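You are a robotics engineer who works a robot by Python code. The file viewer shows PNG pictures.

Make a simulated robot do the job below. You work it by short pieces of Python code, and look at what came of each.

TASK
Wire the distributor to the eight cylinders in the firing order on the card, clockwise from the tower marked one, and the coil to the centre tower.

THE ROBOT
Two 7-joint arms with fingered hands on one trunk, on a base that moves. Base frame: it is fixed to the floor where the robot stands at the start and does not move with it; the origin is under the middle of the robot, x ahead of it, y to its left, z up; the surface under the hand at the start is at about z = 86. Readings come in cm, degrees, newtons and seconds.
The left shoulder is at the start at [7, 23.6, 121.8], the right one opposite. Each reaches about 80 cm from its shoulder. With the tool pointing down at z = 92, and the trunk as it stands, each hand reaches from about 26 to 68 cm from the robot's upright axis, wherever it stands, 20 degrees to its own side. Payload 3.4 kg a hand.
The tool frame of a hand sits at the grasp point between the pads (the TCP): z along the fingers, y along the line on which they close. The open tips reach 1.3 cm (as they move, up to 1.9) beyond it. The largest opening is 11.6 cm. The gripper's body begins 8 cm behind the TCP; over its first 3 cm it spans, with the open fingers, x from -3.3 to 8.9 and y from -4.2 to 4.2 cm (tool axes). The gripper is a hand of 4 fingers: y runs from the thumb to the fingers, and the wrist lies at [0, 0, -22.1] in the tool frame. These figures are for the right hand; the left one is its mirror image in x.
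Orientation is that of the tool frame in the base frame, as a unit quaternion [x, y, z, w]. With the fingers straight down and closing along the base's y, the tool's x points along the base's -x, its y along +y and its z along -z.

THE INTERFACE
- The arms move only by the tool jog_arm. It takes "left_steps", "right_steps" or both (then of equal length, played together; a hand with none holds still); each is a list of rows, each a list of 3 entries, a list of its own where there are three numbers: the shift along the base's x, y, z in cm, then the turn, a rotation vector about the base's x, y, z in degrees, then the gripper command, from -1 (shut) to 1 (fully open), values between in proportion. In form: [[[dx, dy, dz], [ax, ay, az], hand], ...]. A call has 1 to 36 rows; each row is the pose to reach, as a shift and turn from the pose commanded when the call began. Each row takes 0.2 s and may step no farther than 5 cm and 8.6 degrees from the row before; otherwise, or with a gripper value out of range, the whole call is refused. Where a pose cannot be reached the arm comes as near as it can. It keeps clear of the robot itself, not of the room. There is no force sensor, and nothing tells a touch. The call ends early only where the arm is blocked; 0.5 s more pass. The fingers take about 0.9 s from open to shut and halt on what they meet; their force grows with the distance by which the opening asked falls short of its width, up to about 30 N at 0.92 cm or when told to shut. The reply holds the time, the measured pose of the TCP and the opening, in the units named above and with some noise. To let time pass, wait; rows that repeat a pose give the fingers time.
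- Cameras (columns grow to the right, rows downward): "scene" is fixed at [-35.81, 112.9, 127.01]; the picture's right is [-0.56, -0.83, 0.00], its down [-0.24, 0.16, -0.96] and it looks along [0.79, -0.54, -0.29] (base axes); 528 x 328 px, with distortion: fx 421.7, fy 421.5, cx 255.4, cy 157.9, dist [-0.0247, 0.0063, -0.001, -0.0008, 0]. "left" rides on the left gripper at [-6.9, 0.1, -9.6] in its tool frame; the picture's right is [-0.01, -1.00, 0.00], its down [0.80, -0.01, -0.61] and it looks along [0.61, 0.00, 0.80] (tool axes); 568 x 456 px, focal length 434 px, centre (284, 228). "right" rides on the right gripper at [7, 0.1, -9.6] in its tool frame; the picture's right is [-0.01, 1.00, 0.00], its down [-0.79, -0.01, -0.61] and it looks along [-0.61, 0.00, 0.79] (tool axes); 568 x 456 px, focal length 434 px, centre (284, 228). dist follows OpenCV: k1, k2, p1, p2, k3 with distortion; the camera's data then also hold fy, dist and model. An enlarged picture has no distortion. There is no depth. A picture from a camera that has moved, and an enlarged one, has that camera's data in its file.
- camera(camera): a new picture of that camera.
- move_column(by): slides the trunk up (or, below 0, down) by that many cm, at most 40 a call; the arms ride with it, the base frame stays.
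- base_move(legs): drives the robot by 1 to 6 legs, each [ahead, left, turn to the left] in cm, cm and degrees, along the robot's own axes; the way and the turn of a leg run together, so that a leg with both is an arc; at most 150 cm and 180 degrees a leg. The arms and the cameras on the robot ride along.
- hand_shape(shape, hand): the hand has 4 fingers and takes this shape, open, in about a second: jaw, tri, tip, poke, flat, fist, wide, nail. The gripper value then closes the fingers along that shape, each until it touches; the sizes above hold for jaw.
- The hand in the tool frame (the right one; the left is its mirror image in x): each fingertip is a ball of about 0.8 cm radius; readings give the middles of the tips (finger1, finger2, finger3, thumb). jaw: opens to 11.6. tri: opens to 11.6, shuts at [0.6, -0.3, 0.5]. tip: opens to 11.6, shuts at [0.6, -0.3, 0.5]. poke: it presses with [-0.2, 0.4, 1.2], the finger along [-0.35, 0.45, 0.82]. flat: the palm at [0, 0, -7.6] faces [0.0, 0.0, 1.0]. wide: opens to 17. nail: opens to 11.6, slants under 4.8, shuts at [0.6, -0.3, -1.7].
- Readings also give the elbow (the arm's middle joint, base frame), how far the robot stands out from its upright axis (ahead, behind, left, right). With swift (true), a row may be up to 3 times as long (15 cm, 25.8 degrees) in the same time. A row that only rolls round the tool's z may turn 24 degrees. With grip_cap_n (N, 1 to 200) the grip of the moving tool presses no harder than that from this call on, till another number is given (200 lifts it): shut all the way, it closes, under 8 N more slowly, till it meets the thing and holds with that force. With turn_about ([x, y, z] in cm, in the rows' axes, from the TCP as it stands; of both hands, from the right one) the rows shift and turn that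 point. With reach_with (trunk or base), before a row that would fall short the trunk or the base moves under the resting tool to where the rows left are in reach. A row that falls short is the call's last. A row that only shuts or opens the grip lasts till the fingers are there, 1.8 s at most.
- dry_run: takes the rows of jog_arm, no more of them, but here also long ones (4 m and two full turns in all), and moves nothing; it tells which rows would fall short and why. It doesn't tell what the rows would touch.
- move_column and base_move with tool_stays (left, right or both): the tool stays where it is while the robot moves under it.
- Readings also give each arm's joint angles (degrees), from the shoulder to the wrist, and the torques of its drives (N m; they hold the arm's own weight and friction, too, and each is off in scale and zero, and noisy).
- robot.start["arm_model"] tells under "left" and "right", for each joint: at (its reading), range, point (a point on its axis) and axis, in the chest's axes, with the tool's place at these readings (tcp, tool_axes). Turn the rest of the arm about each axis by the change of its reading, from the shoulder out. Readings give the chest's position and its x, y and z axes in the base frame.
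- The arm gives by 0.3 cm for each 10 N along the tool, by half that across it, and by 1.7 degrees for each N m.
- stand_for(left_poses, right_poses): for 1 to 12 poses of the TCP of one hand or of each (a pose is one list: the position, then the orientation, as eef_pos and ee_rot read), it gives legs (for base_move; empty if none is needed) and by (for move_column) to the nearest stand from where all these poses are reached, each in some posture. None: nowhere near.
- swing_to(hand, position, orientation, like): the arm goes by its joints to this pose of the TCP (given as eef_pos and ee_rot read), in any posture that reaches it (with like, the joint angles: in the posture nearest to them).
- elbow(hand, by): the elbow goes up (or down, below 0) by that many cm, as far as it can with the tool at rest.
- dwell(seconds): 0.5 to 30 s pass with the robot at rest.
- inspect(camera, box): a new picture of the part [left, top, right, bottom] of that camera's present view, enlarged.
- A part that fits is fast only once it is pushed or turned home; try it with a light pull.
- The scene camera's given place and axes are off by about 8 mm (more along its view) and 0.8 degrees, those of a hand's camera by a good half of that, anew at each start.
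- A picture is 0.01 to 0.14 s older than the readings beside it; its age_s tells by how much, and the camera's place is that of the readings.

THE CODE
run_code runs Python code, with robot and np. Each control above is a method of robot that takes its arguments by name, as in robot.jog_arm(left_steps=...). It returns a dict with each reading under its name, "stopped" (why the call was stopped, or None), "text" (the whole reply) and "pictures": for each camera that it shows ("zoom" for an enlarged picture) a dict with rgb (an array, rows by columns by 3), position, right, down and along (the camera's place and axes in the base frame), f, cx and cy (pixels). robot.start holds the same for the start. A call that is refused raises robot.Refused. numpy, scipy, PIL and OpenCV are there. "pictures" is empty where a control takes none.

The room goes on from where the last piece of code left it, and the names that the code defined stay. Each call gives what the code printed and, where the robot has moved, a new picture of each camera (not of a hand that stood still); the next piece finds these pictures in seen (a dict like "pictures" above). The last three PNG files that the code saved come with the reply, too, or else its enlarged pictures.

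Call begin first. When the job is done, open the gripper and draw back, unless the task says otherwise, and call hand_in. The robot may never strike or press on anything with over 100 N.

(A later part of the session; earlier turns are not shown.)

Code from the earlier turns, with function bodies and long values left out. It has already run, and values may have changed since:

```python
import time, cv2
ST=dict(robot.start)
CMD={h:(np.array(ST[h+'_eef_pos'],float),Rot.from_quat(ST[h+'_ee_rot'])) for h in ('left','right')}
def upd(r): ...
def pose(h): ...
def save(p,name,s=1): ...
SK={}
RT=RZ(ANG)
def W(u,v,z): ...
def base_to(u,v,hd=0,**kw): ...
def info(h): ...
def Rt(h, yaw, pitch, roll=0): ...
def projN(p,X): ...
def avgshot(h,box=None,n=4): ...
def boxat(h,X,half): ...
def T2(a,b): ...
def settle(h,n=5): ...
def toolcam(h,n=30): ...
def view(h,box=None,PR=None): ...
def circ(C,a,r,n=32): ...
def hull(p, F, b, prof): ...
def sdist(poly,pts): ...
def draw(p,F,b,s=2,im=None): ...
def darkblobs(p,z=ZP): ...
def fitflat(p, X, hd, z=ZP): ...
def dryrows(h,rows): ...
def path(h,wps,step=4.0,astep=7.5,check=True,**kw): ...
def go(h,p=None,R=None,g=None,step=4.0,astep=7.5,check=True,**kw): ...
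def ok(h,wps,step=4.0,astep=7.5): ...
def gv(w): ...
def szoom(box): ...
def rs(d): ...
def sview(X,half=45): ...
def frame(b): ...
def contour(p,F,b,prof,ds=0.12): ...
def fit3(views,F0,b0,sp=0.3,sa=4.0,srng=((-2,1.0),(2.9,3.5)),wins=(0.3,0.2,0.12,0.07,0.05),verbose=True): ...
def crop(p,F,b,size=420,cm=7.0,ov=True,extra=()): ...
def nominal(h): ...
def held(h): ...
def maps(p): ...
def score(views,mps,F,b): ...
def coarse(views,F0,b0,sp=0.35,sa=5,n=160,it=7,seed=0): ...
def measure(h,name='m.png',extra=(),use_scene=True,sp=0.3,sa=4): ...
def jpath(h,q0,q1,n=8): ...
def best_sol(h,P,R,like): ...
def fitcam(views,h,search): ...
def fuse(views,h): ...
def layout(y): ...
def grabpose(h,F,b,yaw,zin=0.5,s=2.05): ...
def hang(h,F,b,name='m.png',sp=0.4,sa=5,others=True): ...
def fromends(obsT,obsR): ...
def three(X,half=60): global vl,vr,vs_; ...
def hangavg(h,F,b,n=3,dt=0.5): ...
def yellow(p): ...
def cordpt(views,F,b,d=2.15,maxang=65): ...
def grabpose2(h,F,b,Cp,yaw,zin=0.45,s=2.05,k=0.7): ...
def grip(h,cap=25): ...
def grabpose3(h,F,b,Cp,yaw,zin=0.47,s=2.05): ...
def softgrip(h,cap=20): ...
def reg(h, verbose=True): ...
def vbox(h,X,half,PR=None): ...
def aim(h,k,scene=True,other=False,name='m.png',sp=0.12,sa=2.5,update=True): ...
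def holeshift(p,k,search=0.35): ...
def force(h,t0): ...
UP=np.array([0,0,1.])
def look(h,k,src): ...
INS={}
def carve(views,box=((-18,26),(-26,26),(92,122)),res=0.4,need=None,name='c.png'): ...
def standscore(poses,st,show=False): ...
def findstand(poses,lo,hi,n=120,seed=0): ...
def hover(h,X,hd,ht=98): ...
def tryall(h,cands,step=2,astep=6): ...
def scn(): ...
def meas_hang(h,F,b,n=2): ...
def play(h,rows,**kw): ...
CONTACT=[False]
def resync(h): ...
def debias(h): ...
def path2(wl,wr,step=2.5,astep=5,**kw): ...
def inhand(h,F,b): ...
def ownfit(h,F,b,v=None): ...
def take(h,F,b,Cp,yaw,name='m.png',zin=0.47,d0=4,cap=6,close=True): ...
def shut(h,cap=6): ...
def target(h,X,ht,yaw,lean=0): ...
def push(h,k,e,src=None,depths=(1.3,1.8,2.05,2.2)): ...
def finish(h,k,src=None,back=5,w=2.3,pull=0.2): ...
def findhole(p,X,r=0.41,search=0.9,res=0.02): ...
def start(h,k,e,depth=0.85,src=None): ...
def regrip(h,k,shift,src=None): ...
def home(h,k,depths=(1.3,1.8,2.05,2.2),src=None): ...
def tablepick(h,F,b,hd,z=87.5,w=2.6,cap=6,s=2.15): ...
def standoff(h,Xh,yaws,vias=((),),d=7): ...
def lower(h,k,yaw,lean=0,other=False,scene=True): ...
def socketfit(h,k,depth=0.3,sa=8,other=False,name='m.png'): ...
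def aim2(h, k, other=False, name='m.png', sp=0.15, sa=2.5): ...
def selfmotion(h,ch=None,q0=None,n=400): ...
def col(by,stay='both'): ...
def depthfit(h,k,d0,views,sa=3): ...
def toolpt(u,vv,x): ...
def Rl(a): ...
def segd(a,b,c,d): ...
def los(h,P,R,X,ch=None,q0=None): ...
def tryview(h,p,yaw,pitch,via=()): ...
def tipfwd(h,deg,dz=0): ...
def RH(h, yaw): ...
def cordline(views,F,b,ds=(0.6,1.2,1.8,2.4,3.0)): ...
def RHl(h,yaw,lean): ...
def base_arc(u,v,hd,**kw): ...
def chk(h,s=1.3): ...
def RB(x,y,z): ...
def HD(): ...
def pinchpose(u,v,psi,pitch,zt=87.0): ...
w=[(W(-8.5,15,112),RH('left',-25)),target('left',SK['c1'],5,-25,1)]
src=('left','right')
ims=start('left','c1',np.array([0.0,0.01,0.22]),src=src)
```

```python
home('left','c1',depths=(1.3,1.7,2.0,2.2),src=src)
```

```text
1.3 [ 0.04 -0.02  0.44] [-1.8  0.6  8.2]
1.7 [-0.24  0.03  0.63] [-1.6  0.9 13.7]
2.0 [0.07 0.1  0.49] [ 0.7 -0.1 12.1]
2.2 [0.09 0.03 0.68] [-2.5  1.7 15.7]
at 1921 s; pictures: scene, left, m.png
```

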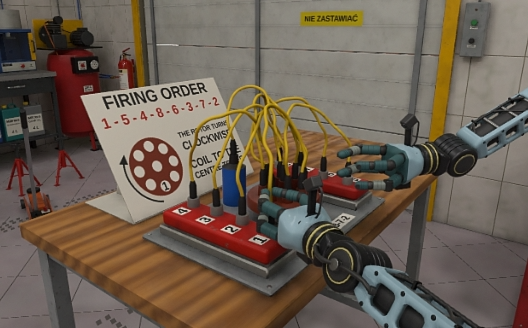

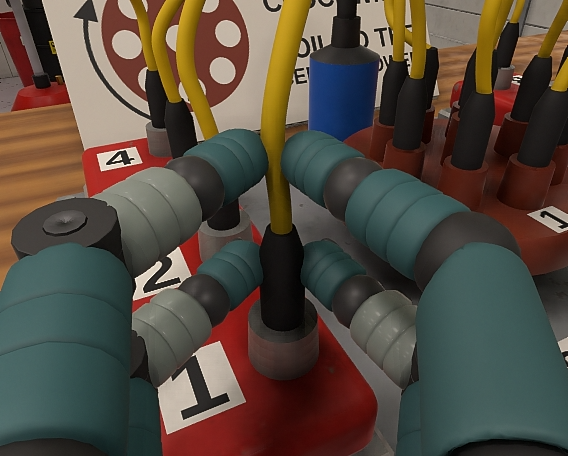

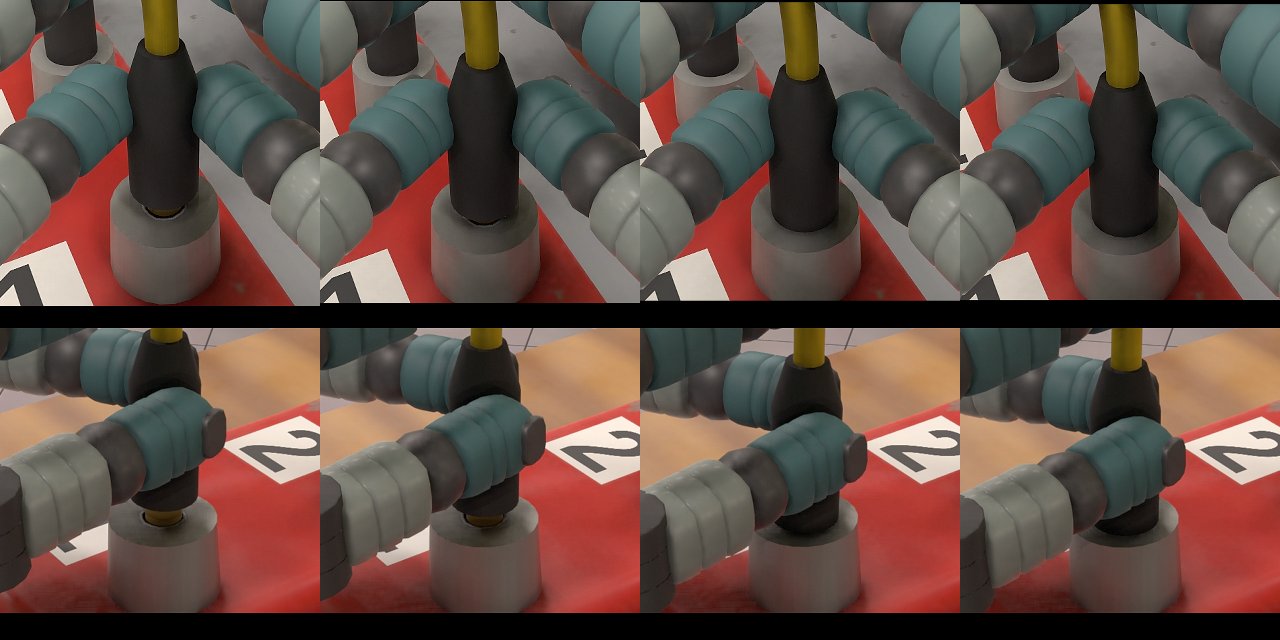

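```python
home('left','c1',depths=(2.3,),src=src)
finish('left','c1',src=src,back=7,w=2.6)
```

```text
2.3 [0.09 0.03 0.78] [ 0.2  1.  15.8]
relaxed [-1.7  0.   6.5]
pull [-0.04  0.11 -0.  ] [-0.3 -0.5  0.8]
at 1926 s; pictures: scene, left, m.png, f.png
```

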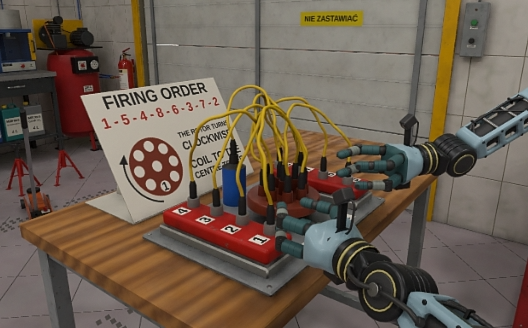

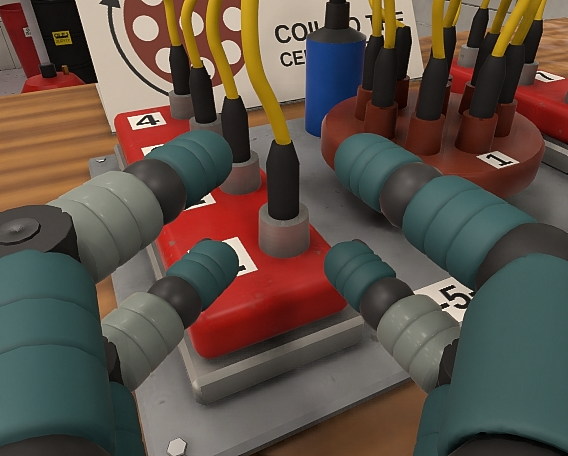

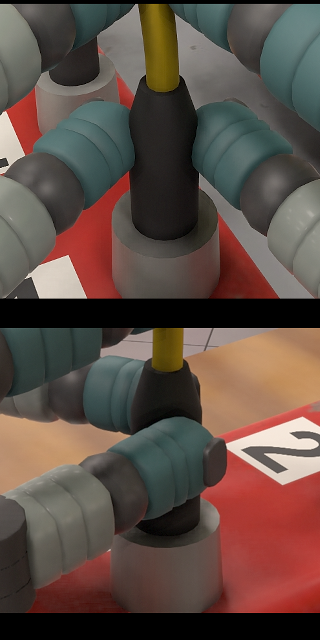

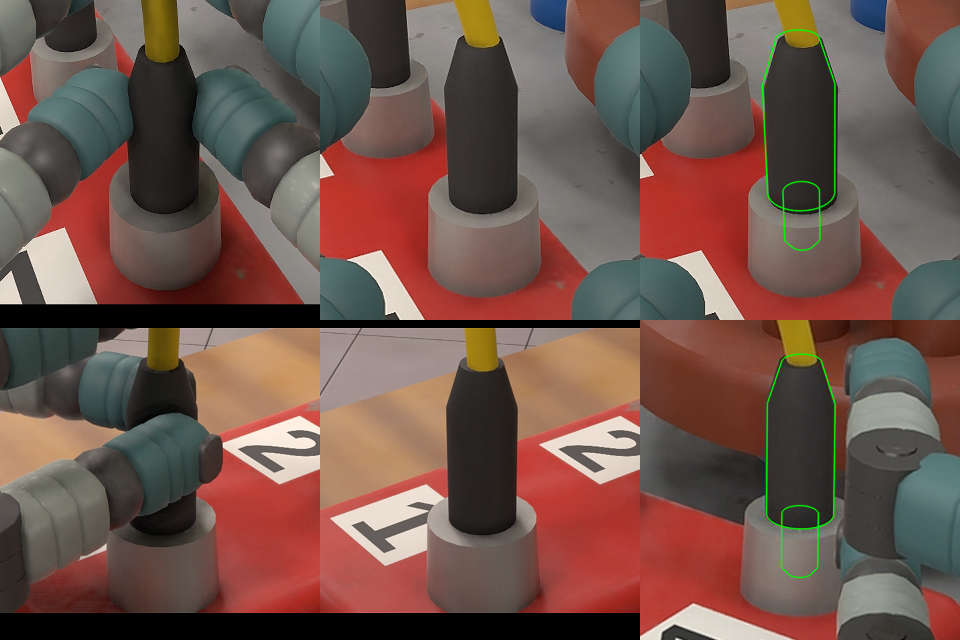

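```python
P0,R0=INS['left']; Pq=P0-[0,0,1.45]; zh=R0.apply([0,0,1.])
path('left',[(Pq-zh*3,R0,gv(2.6)),(Pq,R0)],step=1.2); go('left',g=gv(2.0)); grip('left',6); grip('left',30); CONTACT[0]=True
t0=np.array(ST['left_joint torques']); ims=[look('left','c1','right')]
for dz in (0.15,0.3):
    go('left',Pq+[0,0,dz],R0,check=False); print(dz,RT.inv().apply(pose('left')[0]-CMD['left'][0]),force('left',t0).round(1)); ims.append(look('left','c1','right'))
    if force('left',t0)[2]<-5: break
go('left',Pq-[0,0,0.15],R0,check=False); go('left',Pq,R0,check=False); go('left',g=gv(2.6)); CONTACT[0]=False
go('left',Pq-zh*7+[0,0,1.0],R0,step=1.5); ims.append(look('left','c1','right')); save(np.hstack(ims),'m.png')
```

```text
gap plug 2.62 gap cord 1.83 mid 0.0
gap plug 2.41 gap cord 1.76 mid 0.03
0.15 [-0.03  0.03 -0.18] [-3.3  2.6 -1.7]
0.3 [-0.01  0.03 -0.31] [-3.7  1.2 -5.1]
at 1936 s; pictures: scene, left, m.png
```

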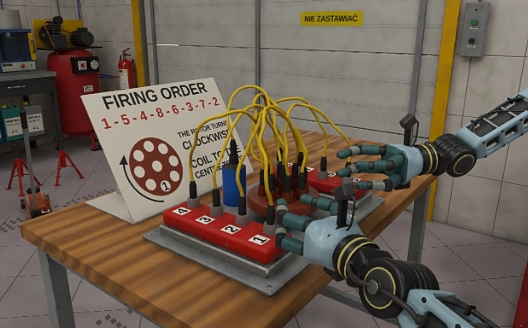

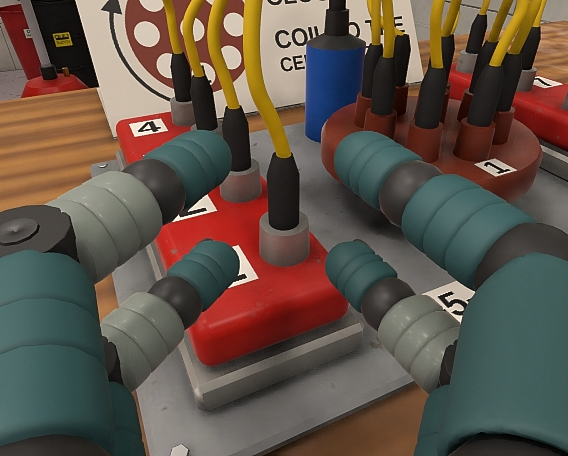

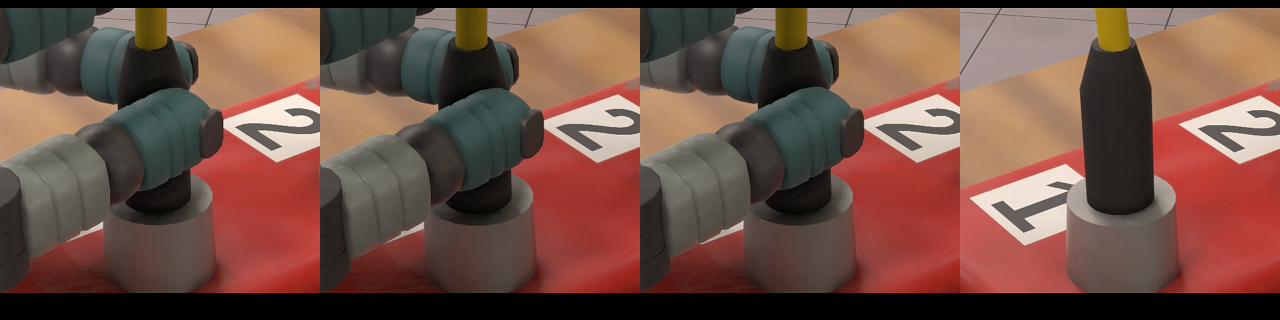

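```python
path('left',[(W(-17,20,106),Rt('left',-20,90),gv(6))],step=2.5,astep=5)
base_to(-72,16,HD())
path('left',[(W(-17,24,112),Rt('left',-25,88),1)],step=2.5,astep=5)
path('right',[(W(-19,-2,110),Rt('right',10,85),1)],step=2.5,astep=5)
info('left'); info('right')
p=scn(); save(p,'s.png',2)
ks=list(SK); ims=[crop(sview(SK[k]+UP,44),SK[k],UP,size=280) for k in ks]
for im,k in zip(ims,ks): cv2.putText(im,k,(5,22),0,0.8,(255,255,255),2)
save(np.vstack([np.hstack(ims[i*6:i*6+6]) for i in range(3)]),'m.png')
```

```text
base [-71.69  15.92] -4.0
left tcp [-17.24  24.05 111.96] x [-0.03  0.01 -1.  ] z [ 0.91 -0.42 -0.03] open 11.54 J [-1.7, 23.2, -17.6, 130.1, 3.2, -32.3, 108.7] elb [-60.74  48.97 100.79] chest z 125.97
right tcp [-19.23  -1.94 109.86] x [0.09 0.02 1.  ] z [ 0.98  0.17 -0.09] open 11.46 J [54.9, 62.8, -83.5, 130.7, 152.2, 54.5, 6.4] elb [-55.75 -31.77 117.67] chest z 125.97
at 1943 s; pictures: scene, right, left, s.png, m.png
```

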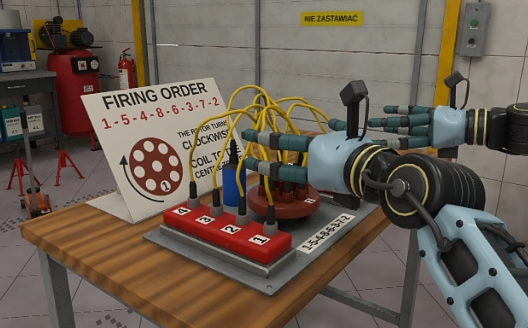

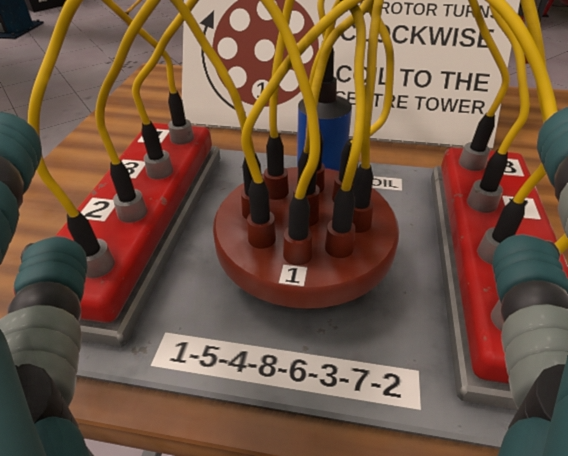

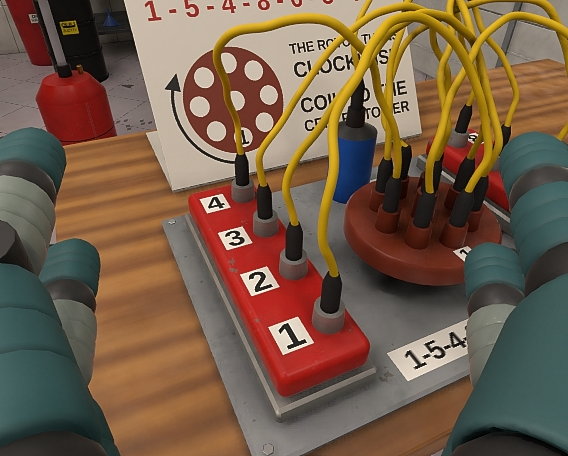

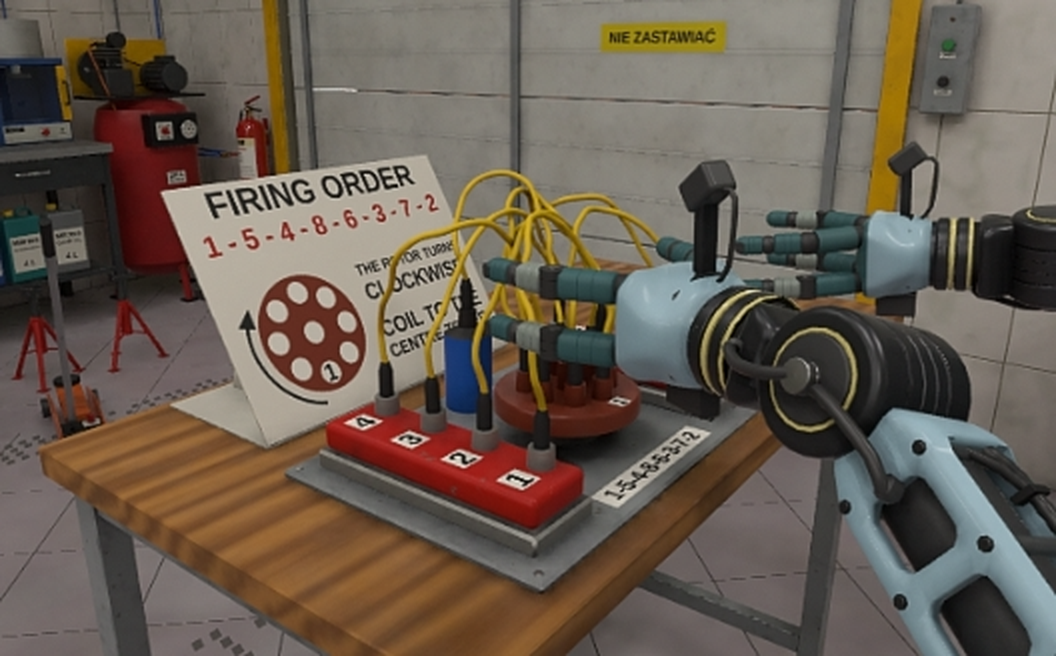

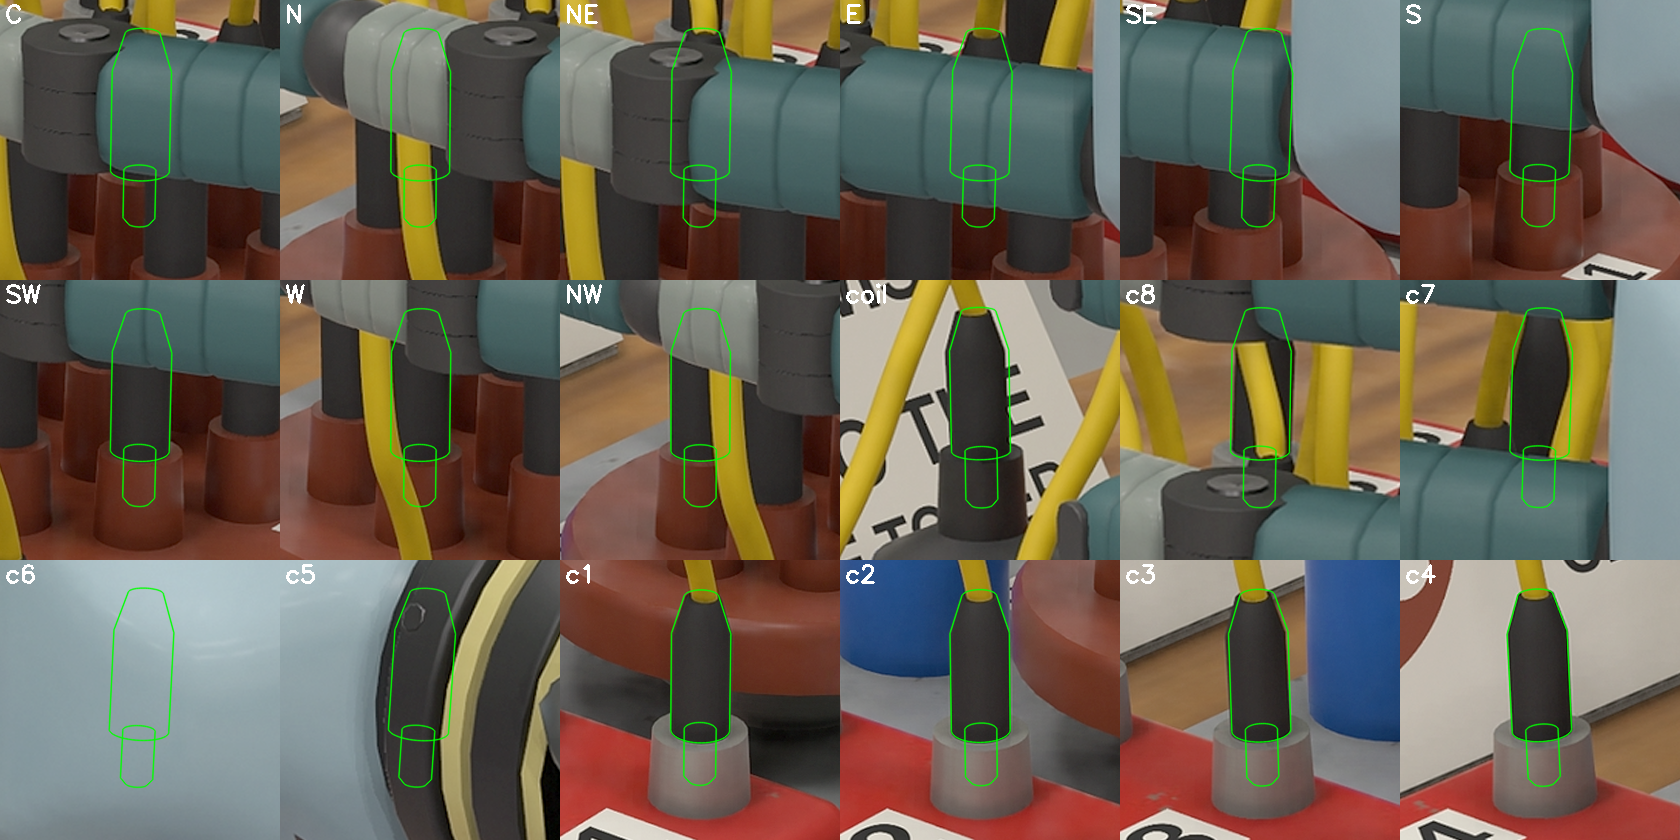

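```python
base_to(-80,16,HD()); base_to(-80,-10,HD()); upd(robot.dwell(seconds=3))
p=scn(); save(p,'s.png',2)
def sheet(fn,ks,name,n=6):
    ims=[crop(fn(k),SK[k],UP,size=280) for k in ks]
    for im,k in zip(ims,ks): cv2.putText(im,k,(5,22),0,0.8,(255,255,255),2)
    while len(ims)%n: ims.append(np.zeros_like(ims[0]))
    save(np.vstack([np.hstack(ims[i:i+n]) for i in range(0,len(ims),n)]),name)
sheet(lambda k:sview(SK[k]+UP,44),ks,'m.png')
sheet(lambda k:vbox('right',SK[k]+UP,50),['C','N','NE','E','SE','S','SW','coil','c8','c7','c6','c5'],'h.png')
```

```text
base [-80.37  15.99] -4.1
base [-80.   -10.26] -4.1
at 1950 s; pictures: scene, right, left, s.png, m.png, h.png
```

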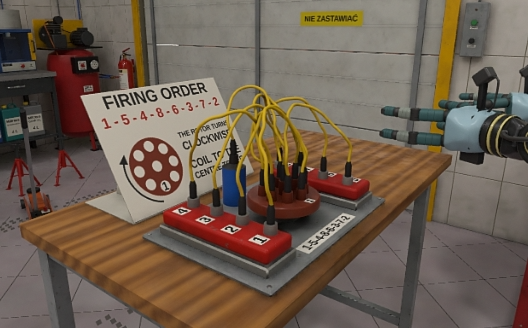

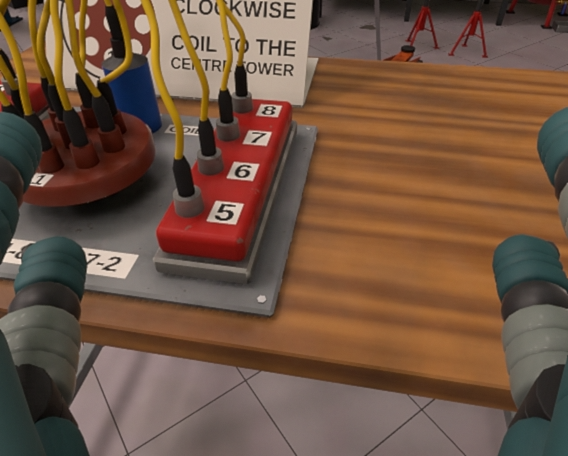

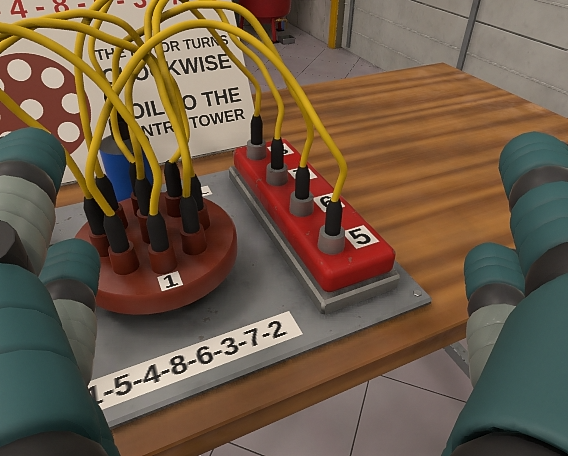

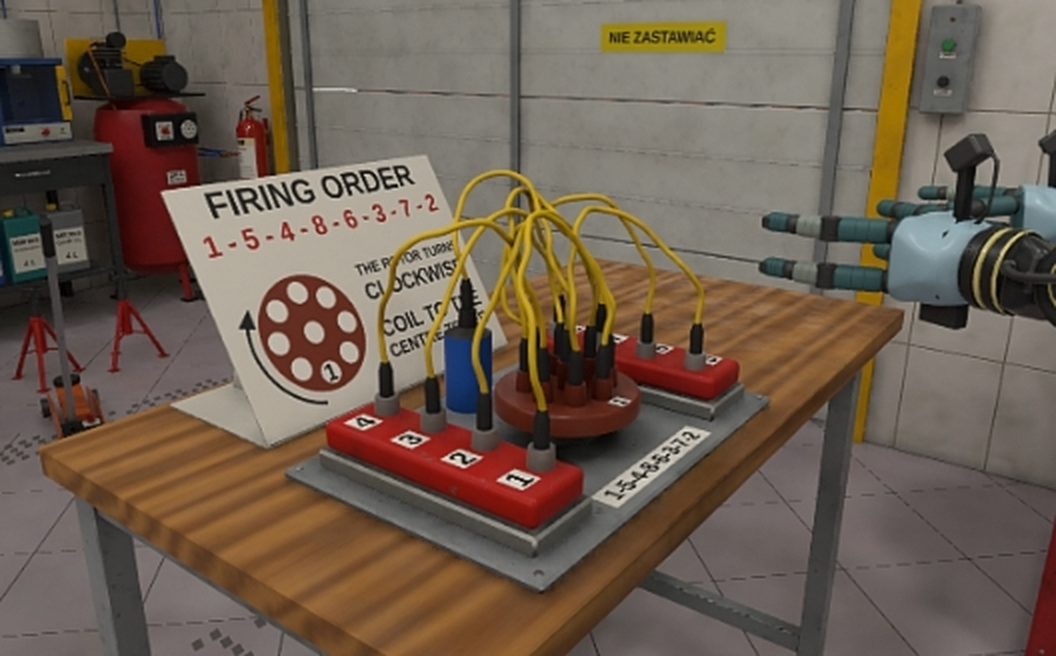

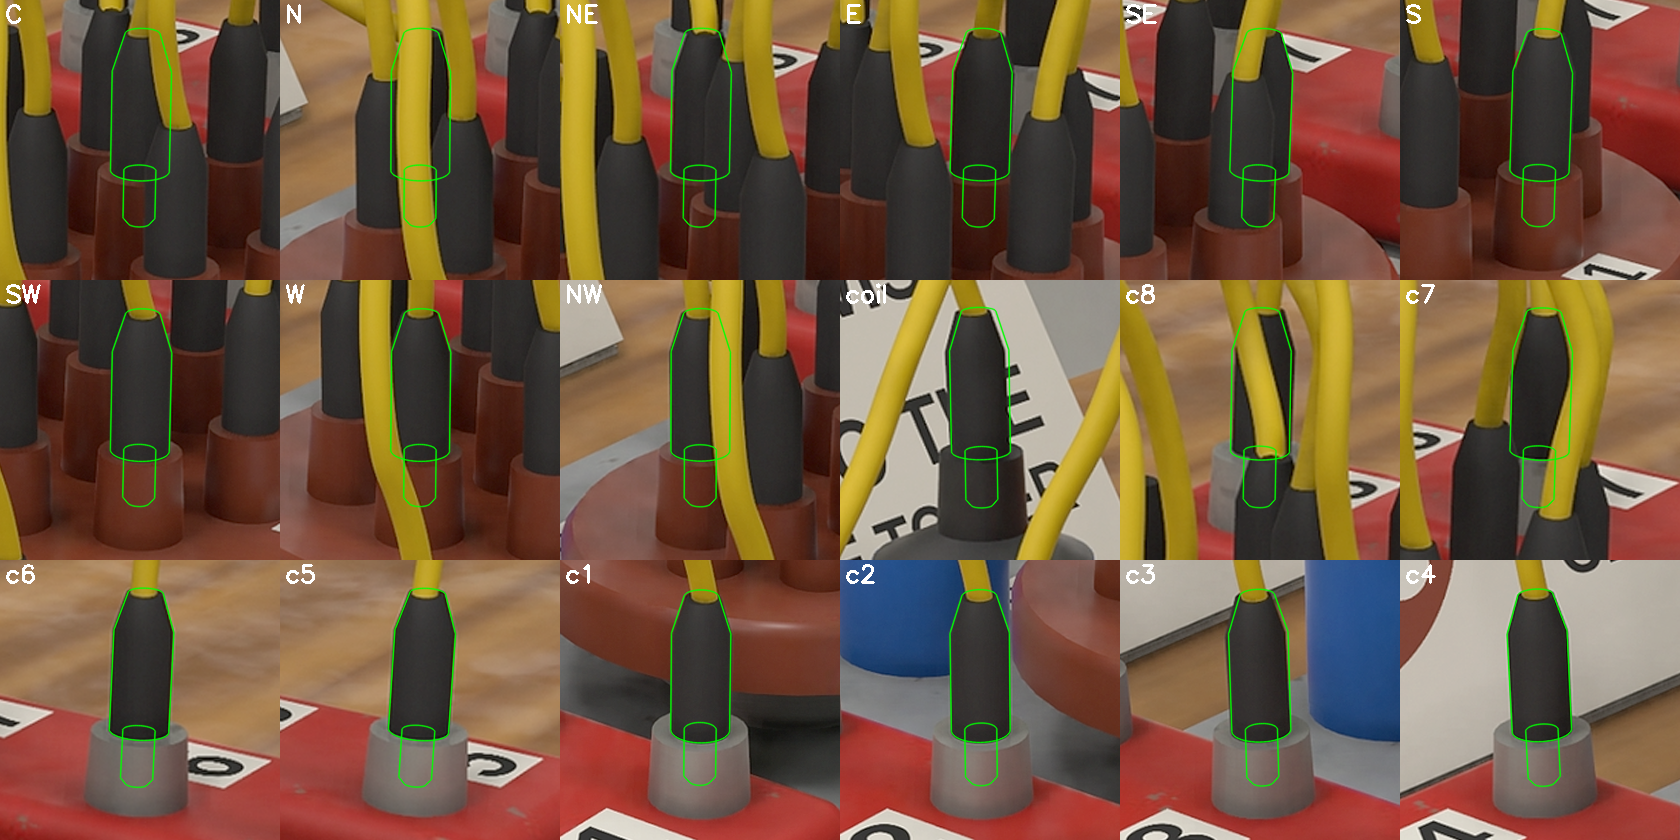

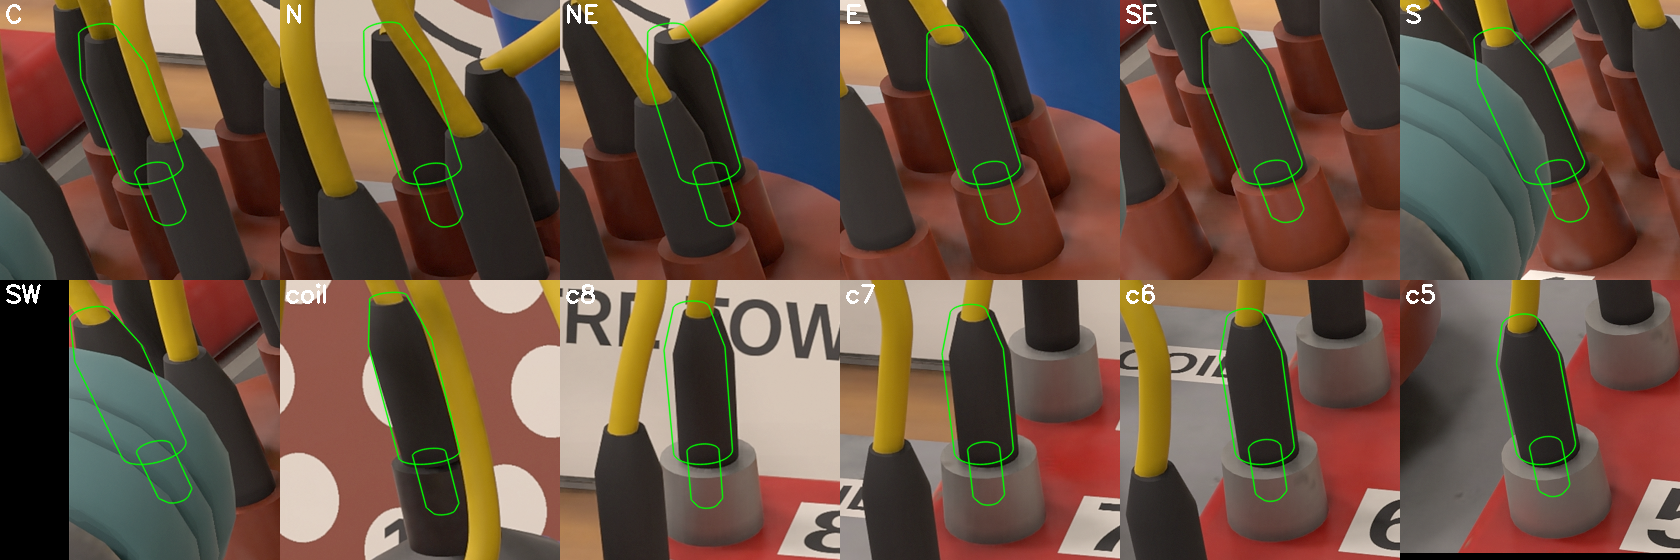

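```python
X=SK['NE']+UP*4
a=vbox('right',X,48); b_=vbox('left',X,48); c=sview(X,44)
save(np.hstack([crop(q_,SK['NE']+UP*2.8,UP,size=520,cm=8,ov=False) for q_ in (a,b_,c)]),'m.png')
save(sview(W(3,0,104),95),'s.png',2.4)
```

```text
at 1950 s; pictures: m.png, s.png
```

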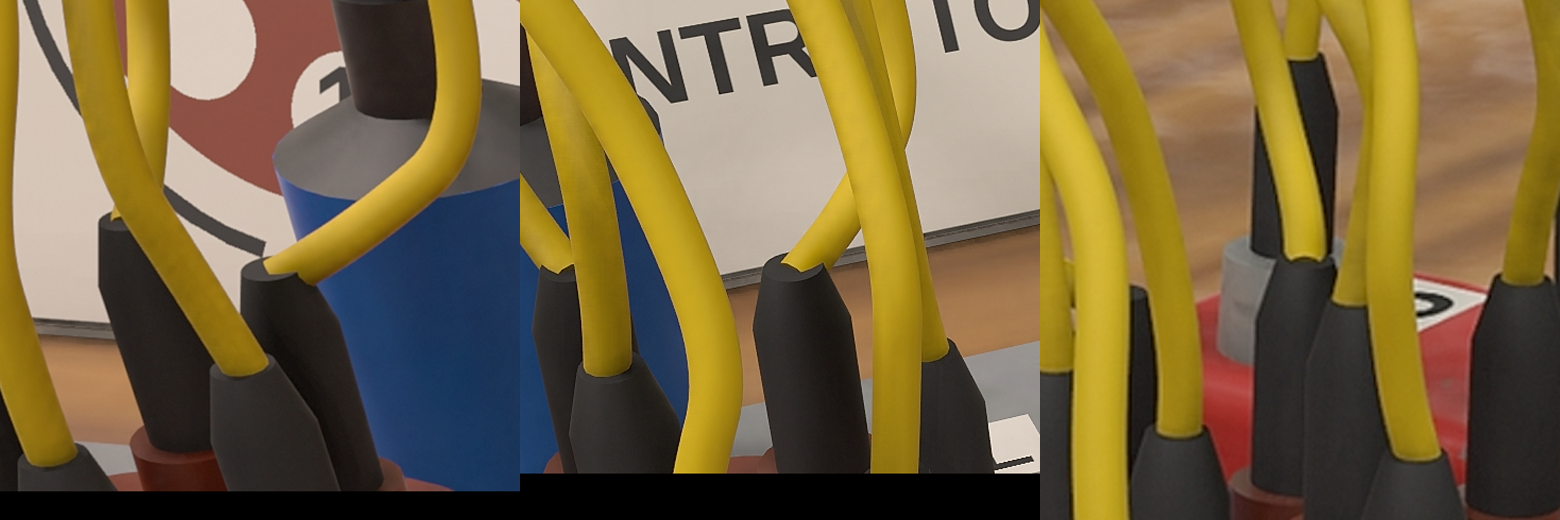

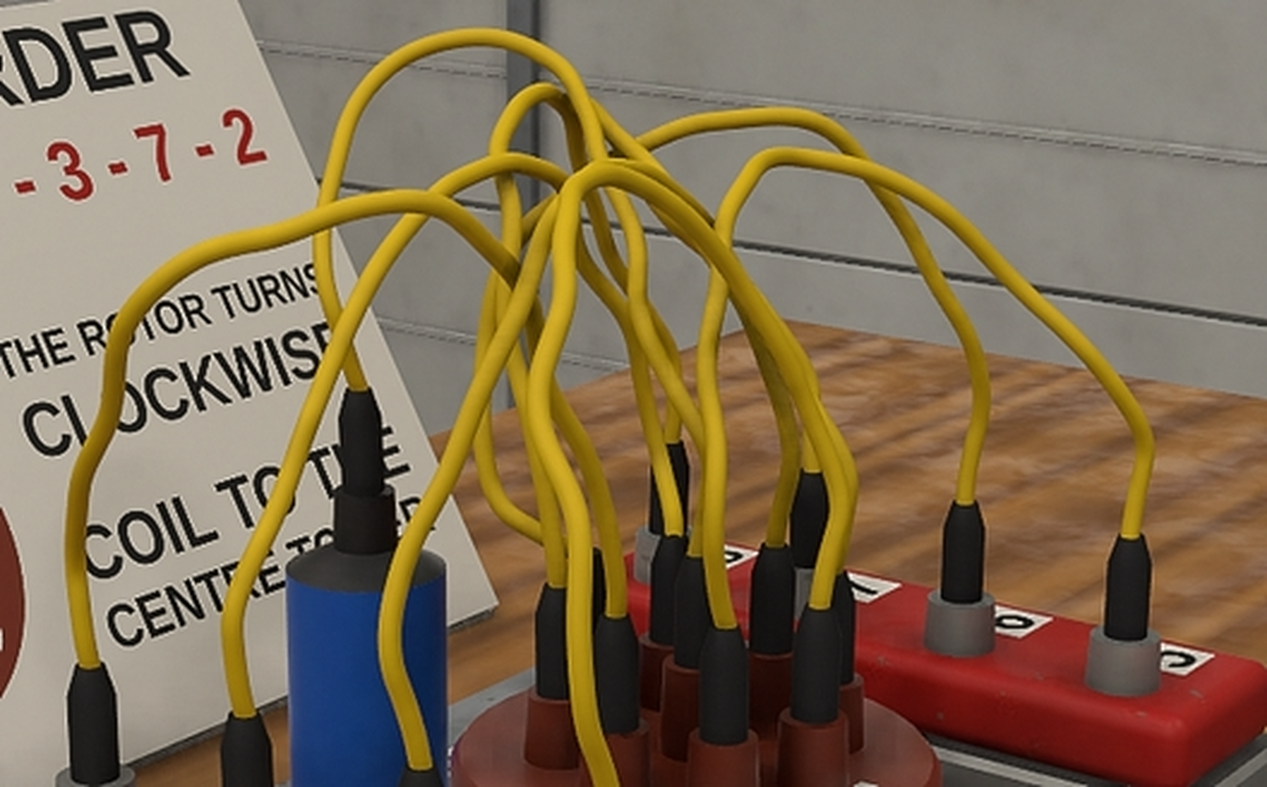

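```python
a=sview(W(3,0,99),80); upd(robot.dwell(seconds=10)); b_=sview(W(3,0,99),80)
d=np.abs(cv2.GaussianBlur(a['rgb'].astype(np.float32),(5,5),0)-cv2.GaussianBlur(b_['rgb'].astype(np.float32),(5,5),0)).max(2); print('changed px',(d>30).sum(),'max',d.max().round(1))
save(b_,'s.png',2.4); info('left'); info('right')
```

```text
changed px 0 max 2.4
left tcp [-25.11  -1.83 111.95] x [-0.03  0.01 -1.  ] z [ 0.91 -0.42 -0.03] open 11.54 J [-1.7, 23.2, -17.6, 130.1, 3.2, -32.3, 108.7] elb [-68.7   22.9  100.59] chest z 126.06
right tcp [-26.88 -27.91 109.99] x [0.09 0.01 1.  ] z [ 0.98  0.18 -0.09] open 11.46 J [54.8, 62.6, -83.5, 130.6, 152.0, 54.5, 6.5] elb [-63.4  -57.63 117.77] chest z 126.06
at 1960 s; pictures: scene, s.png
```

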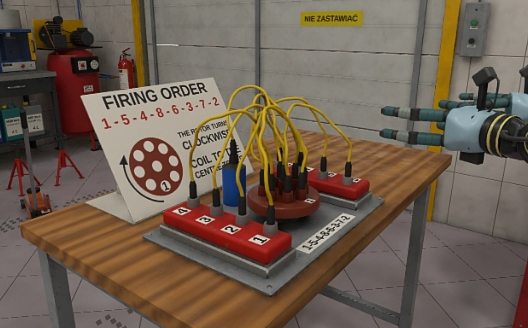

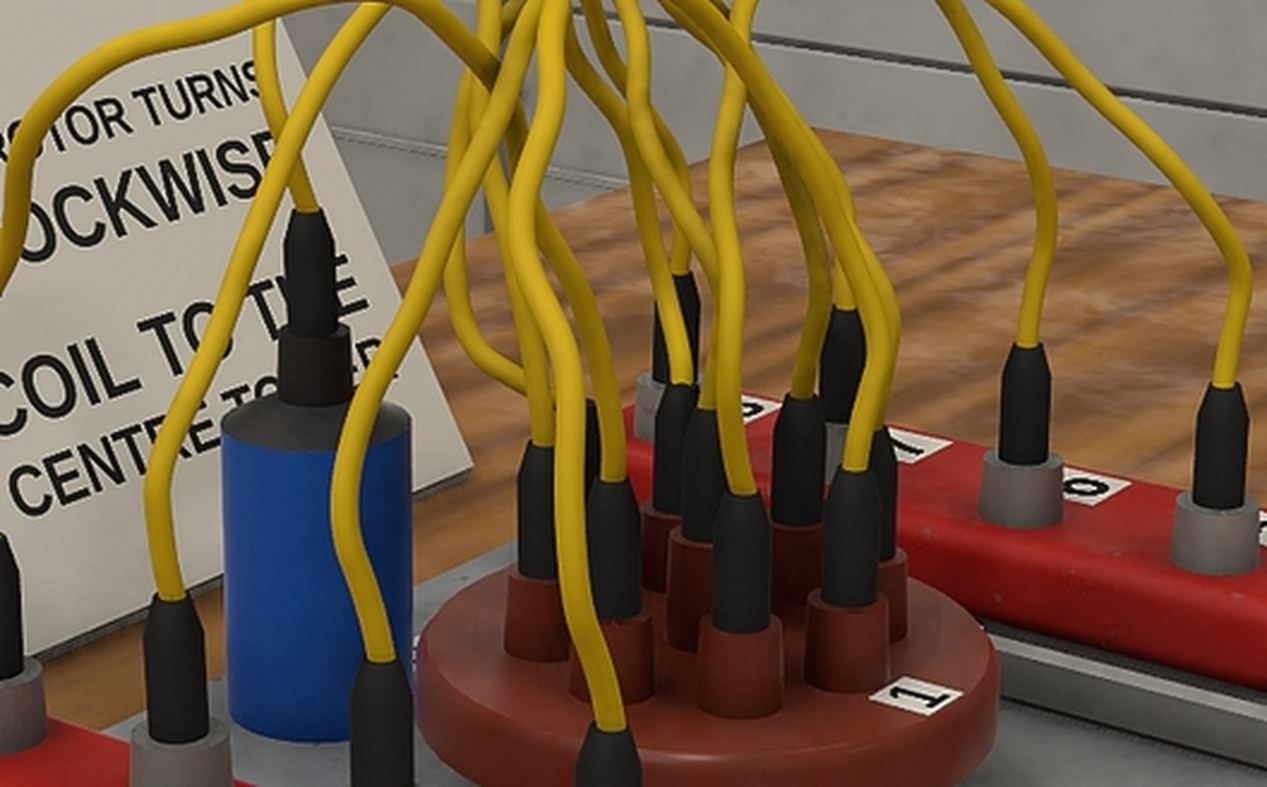

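Request:
hand_in()

```text
Handed in.
```

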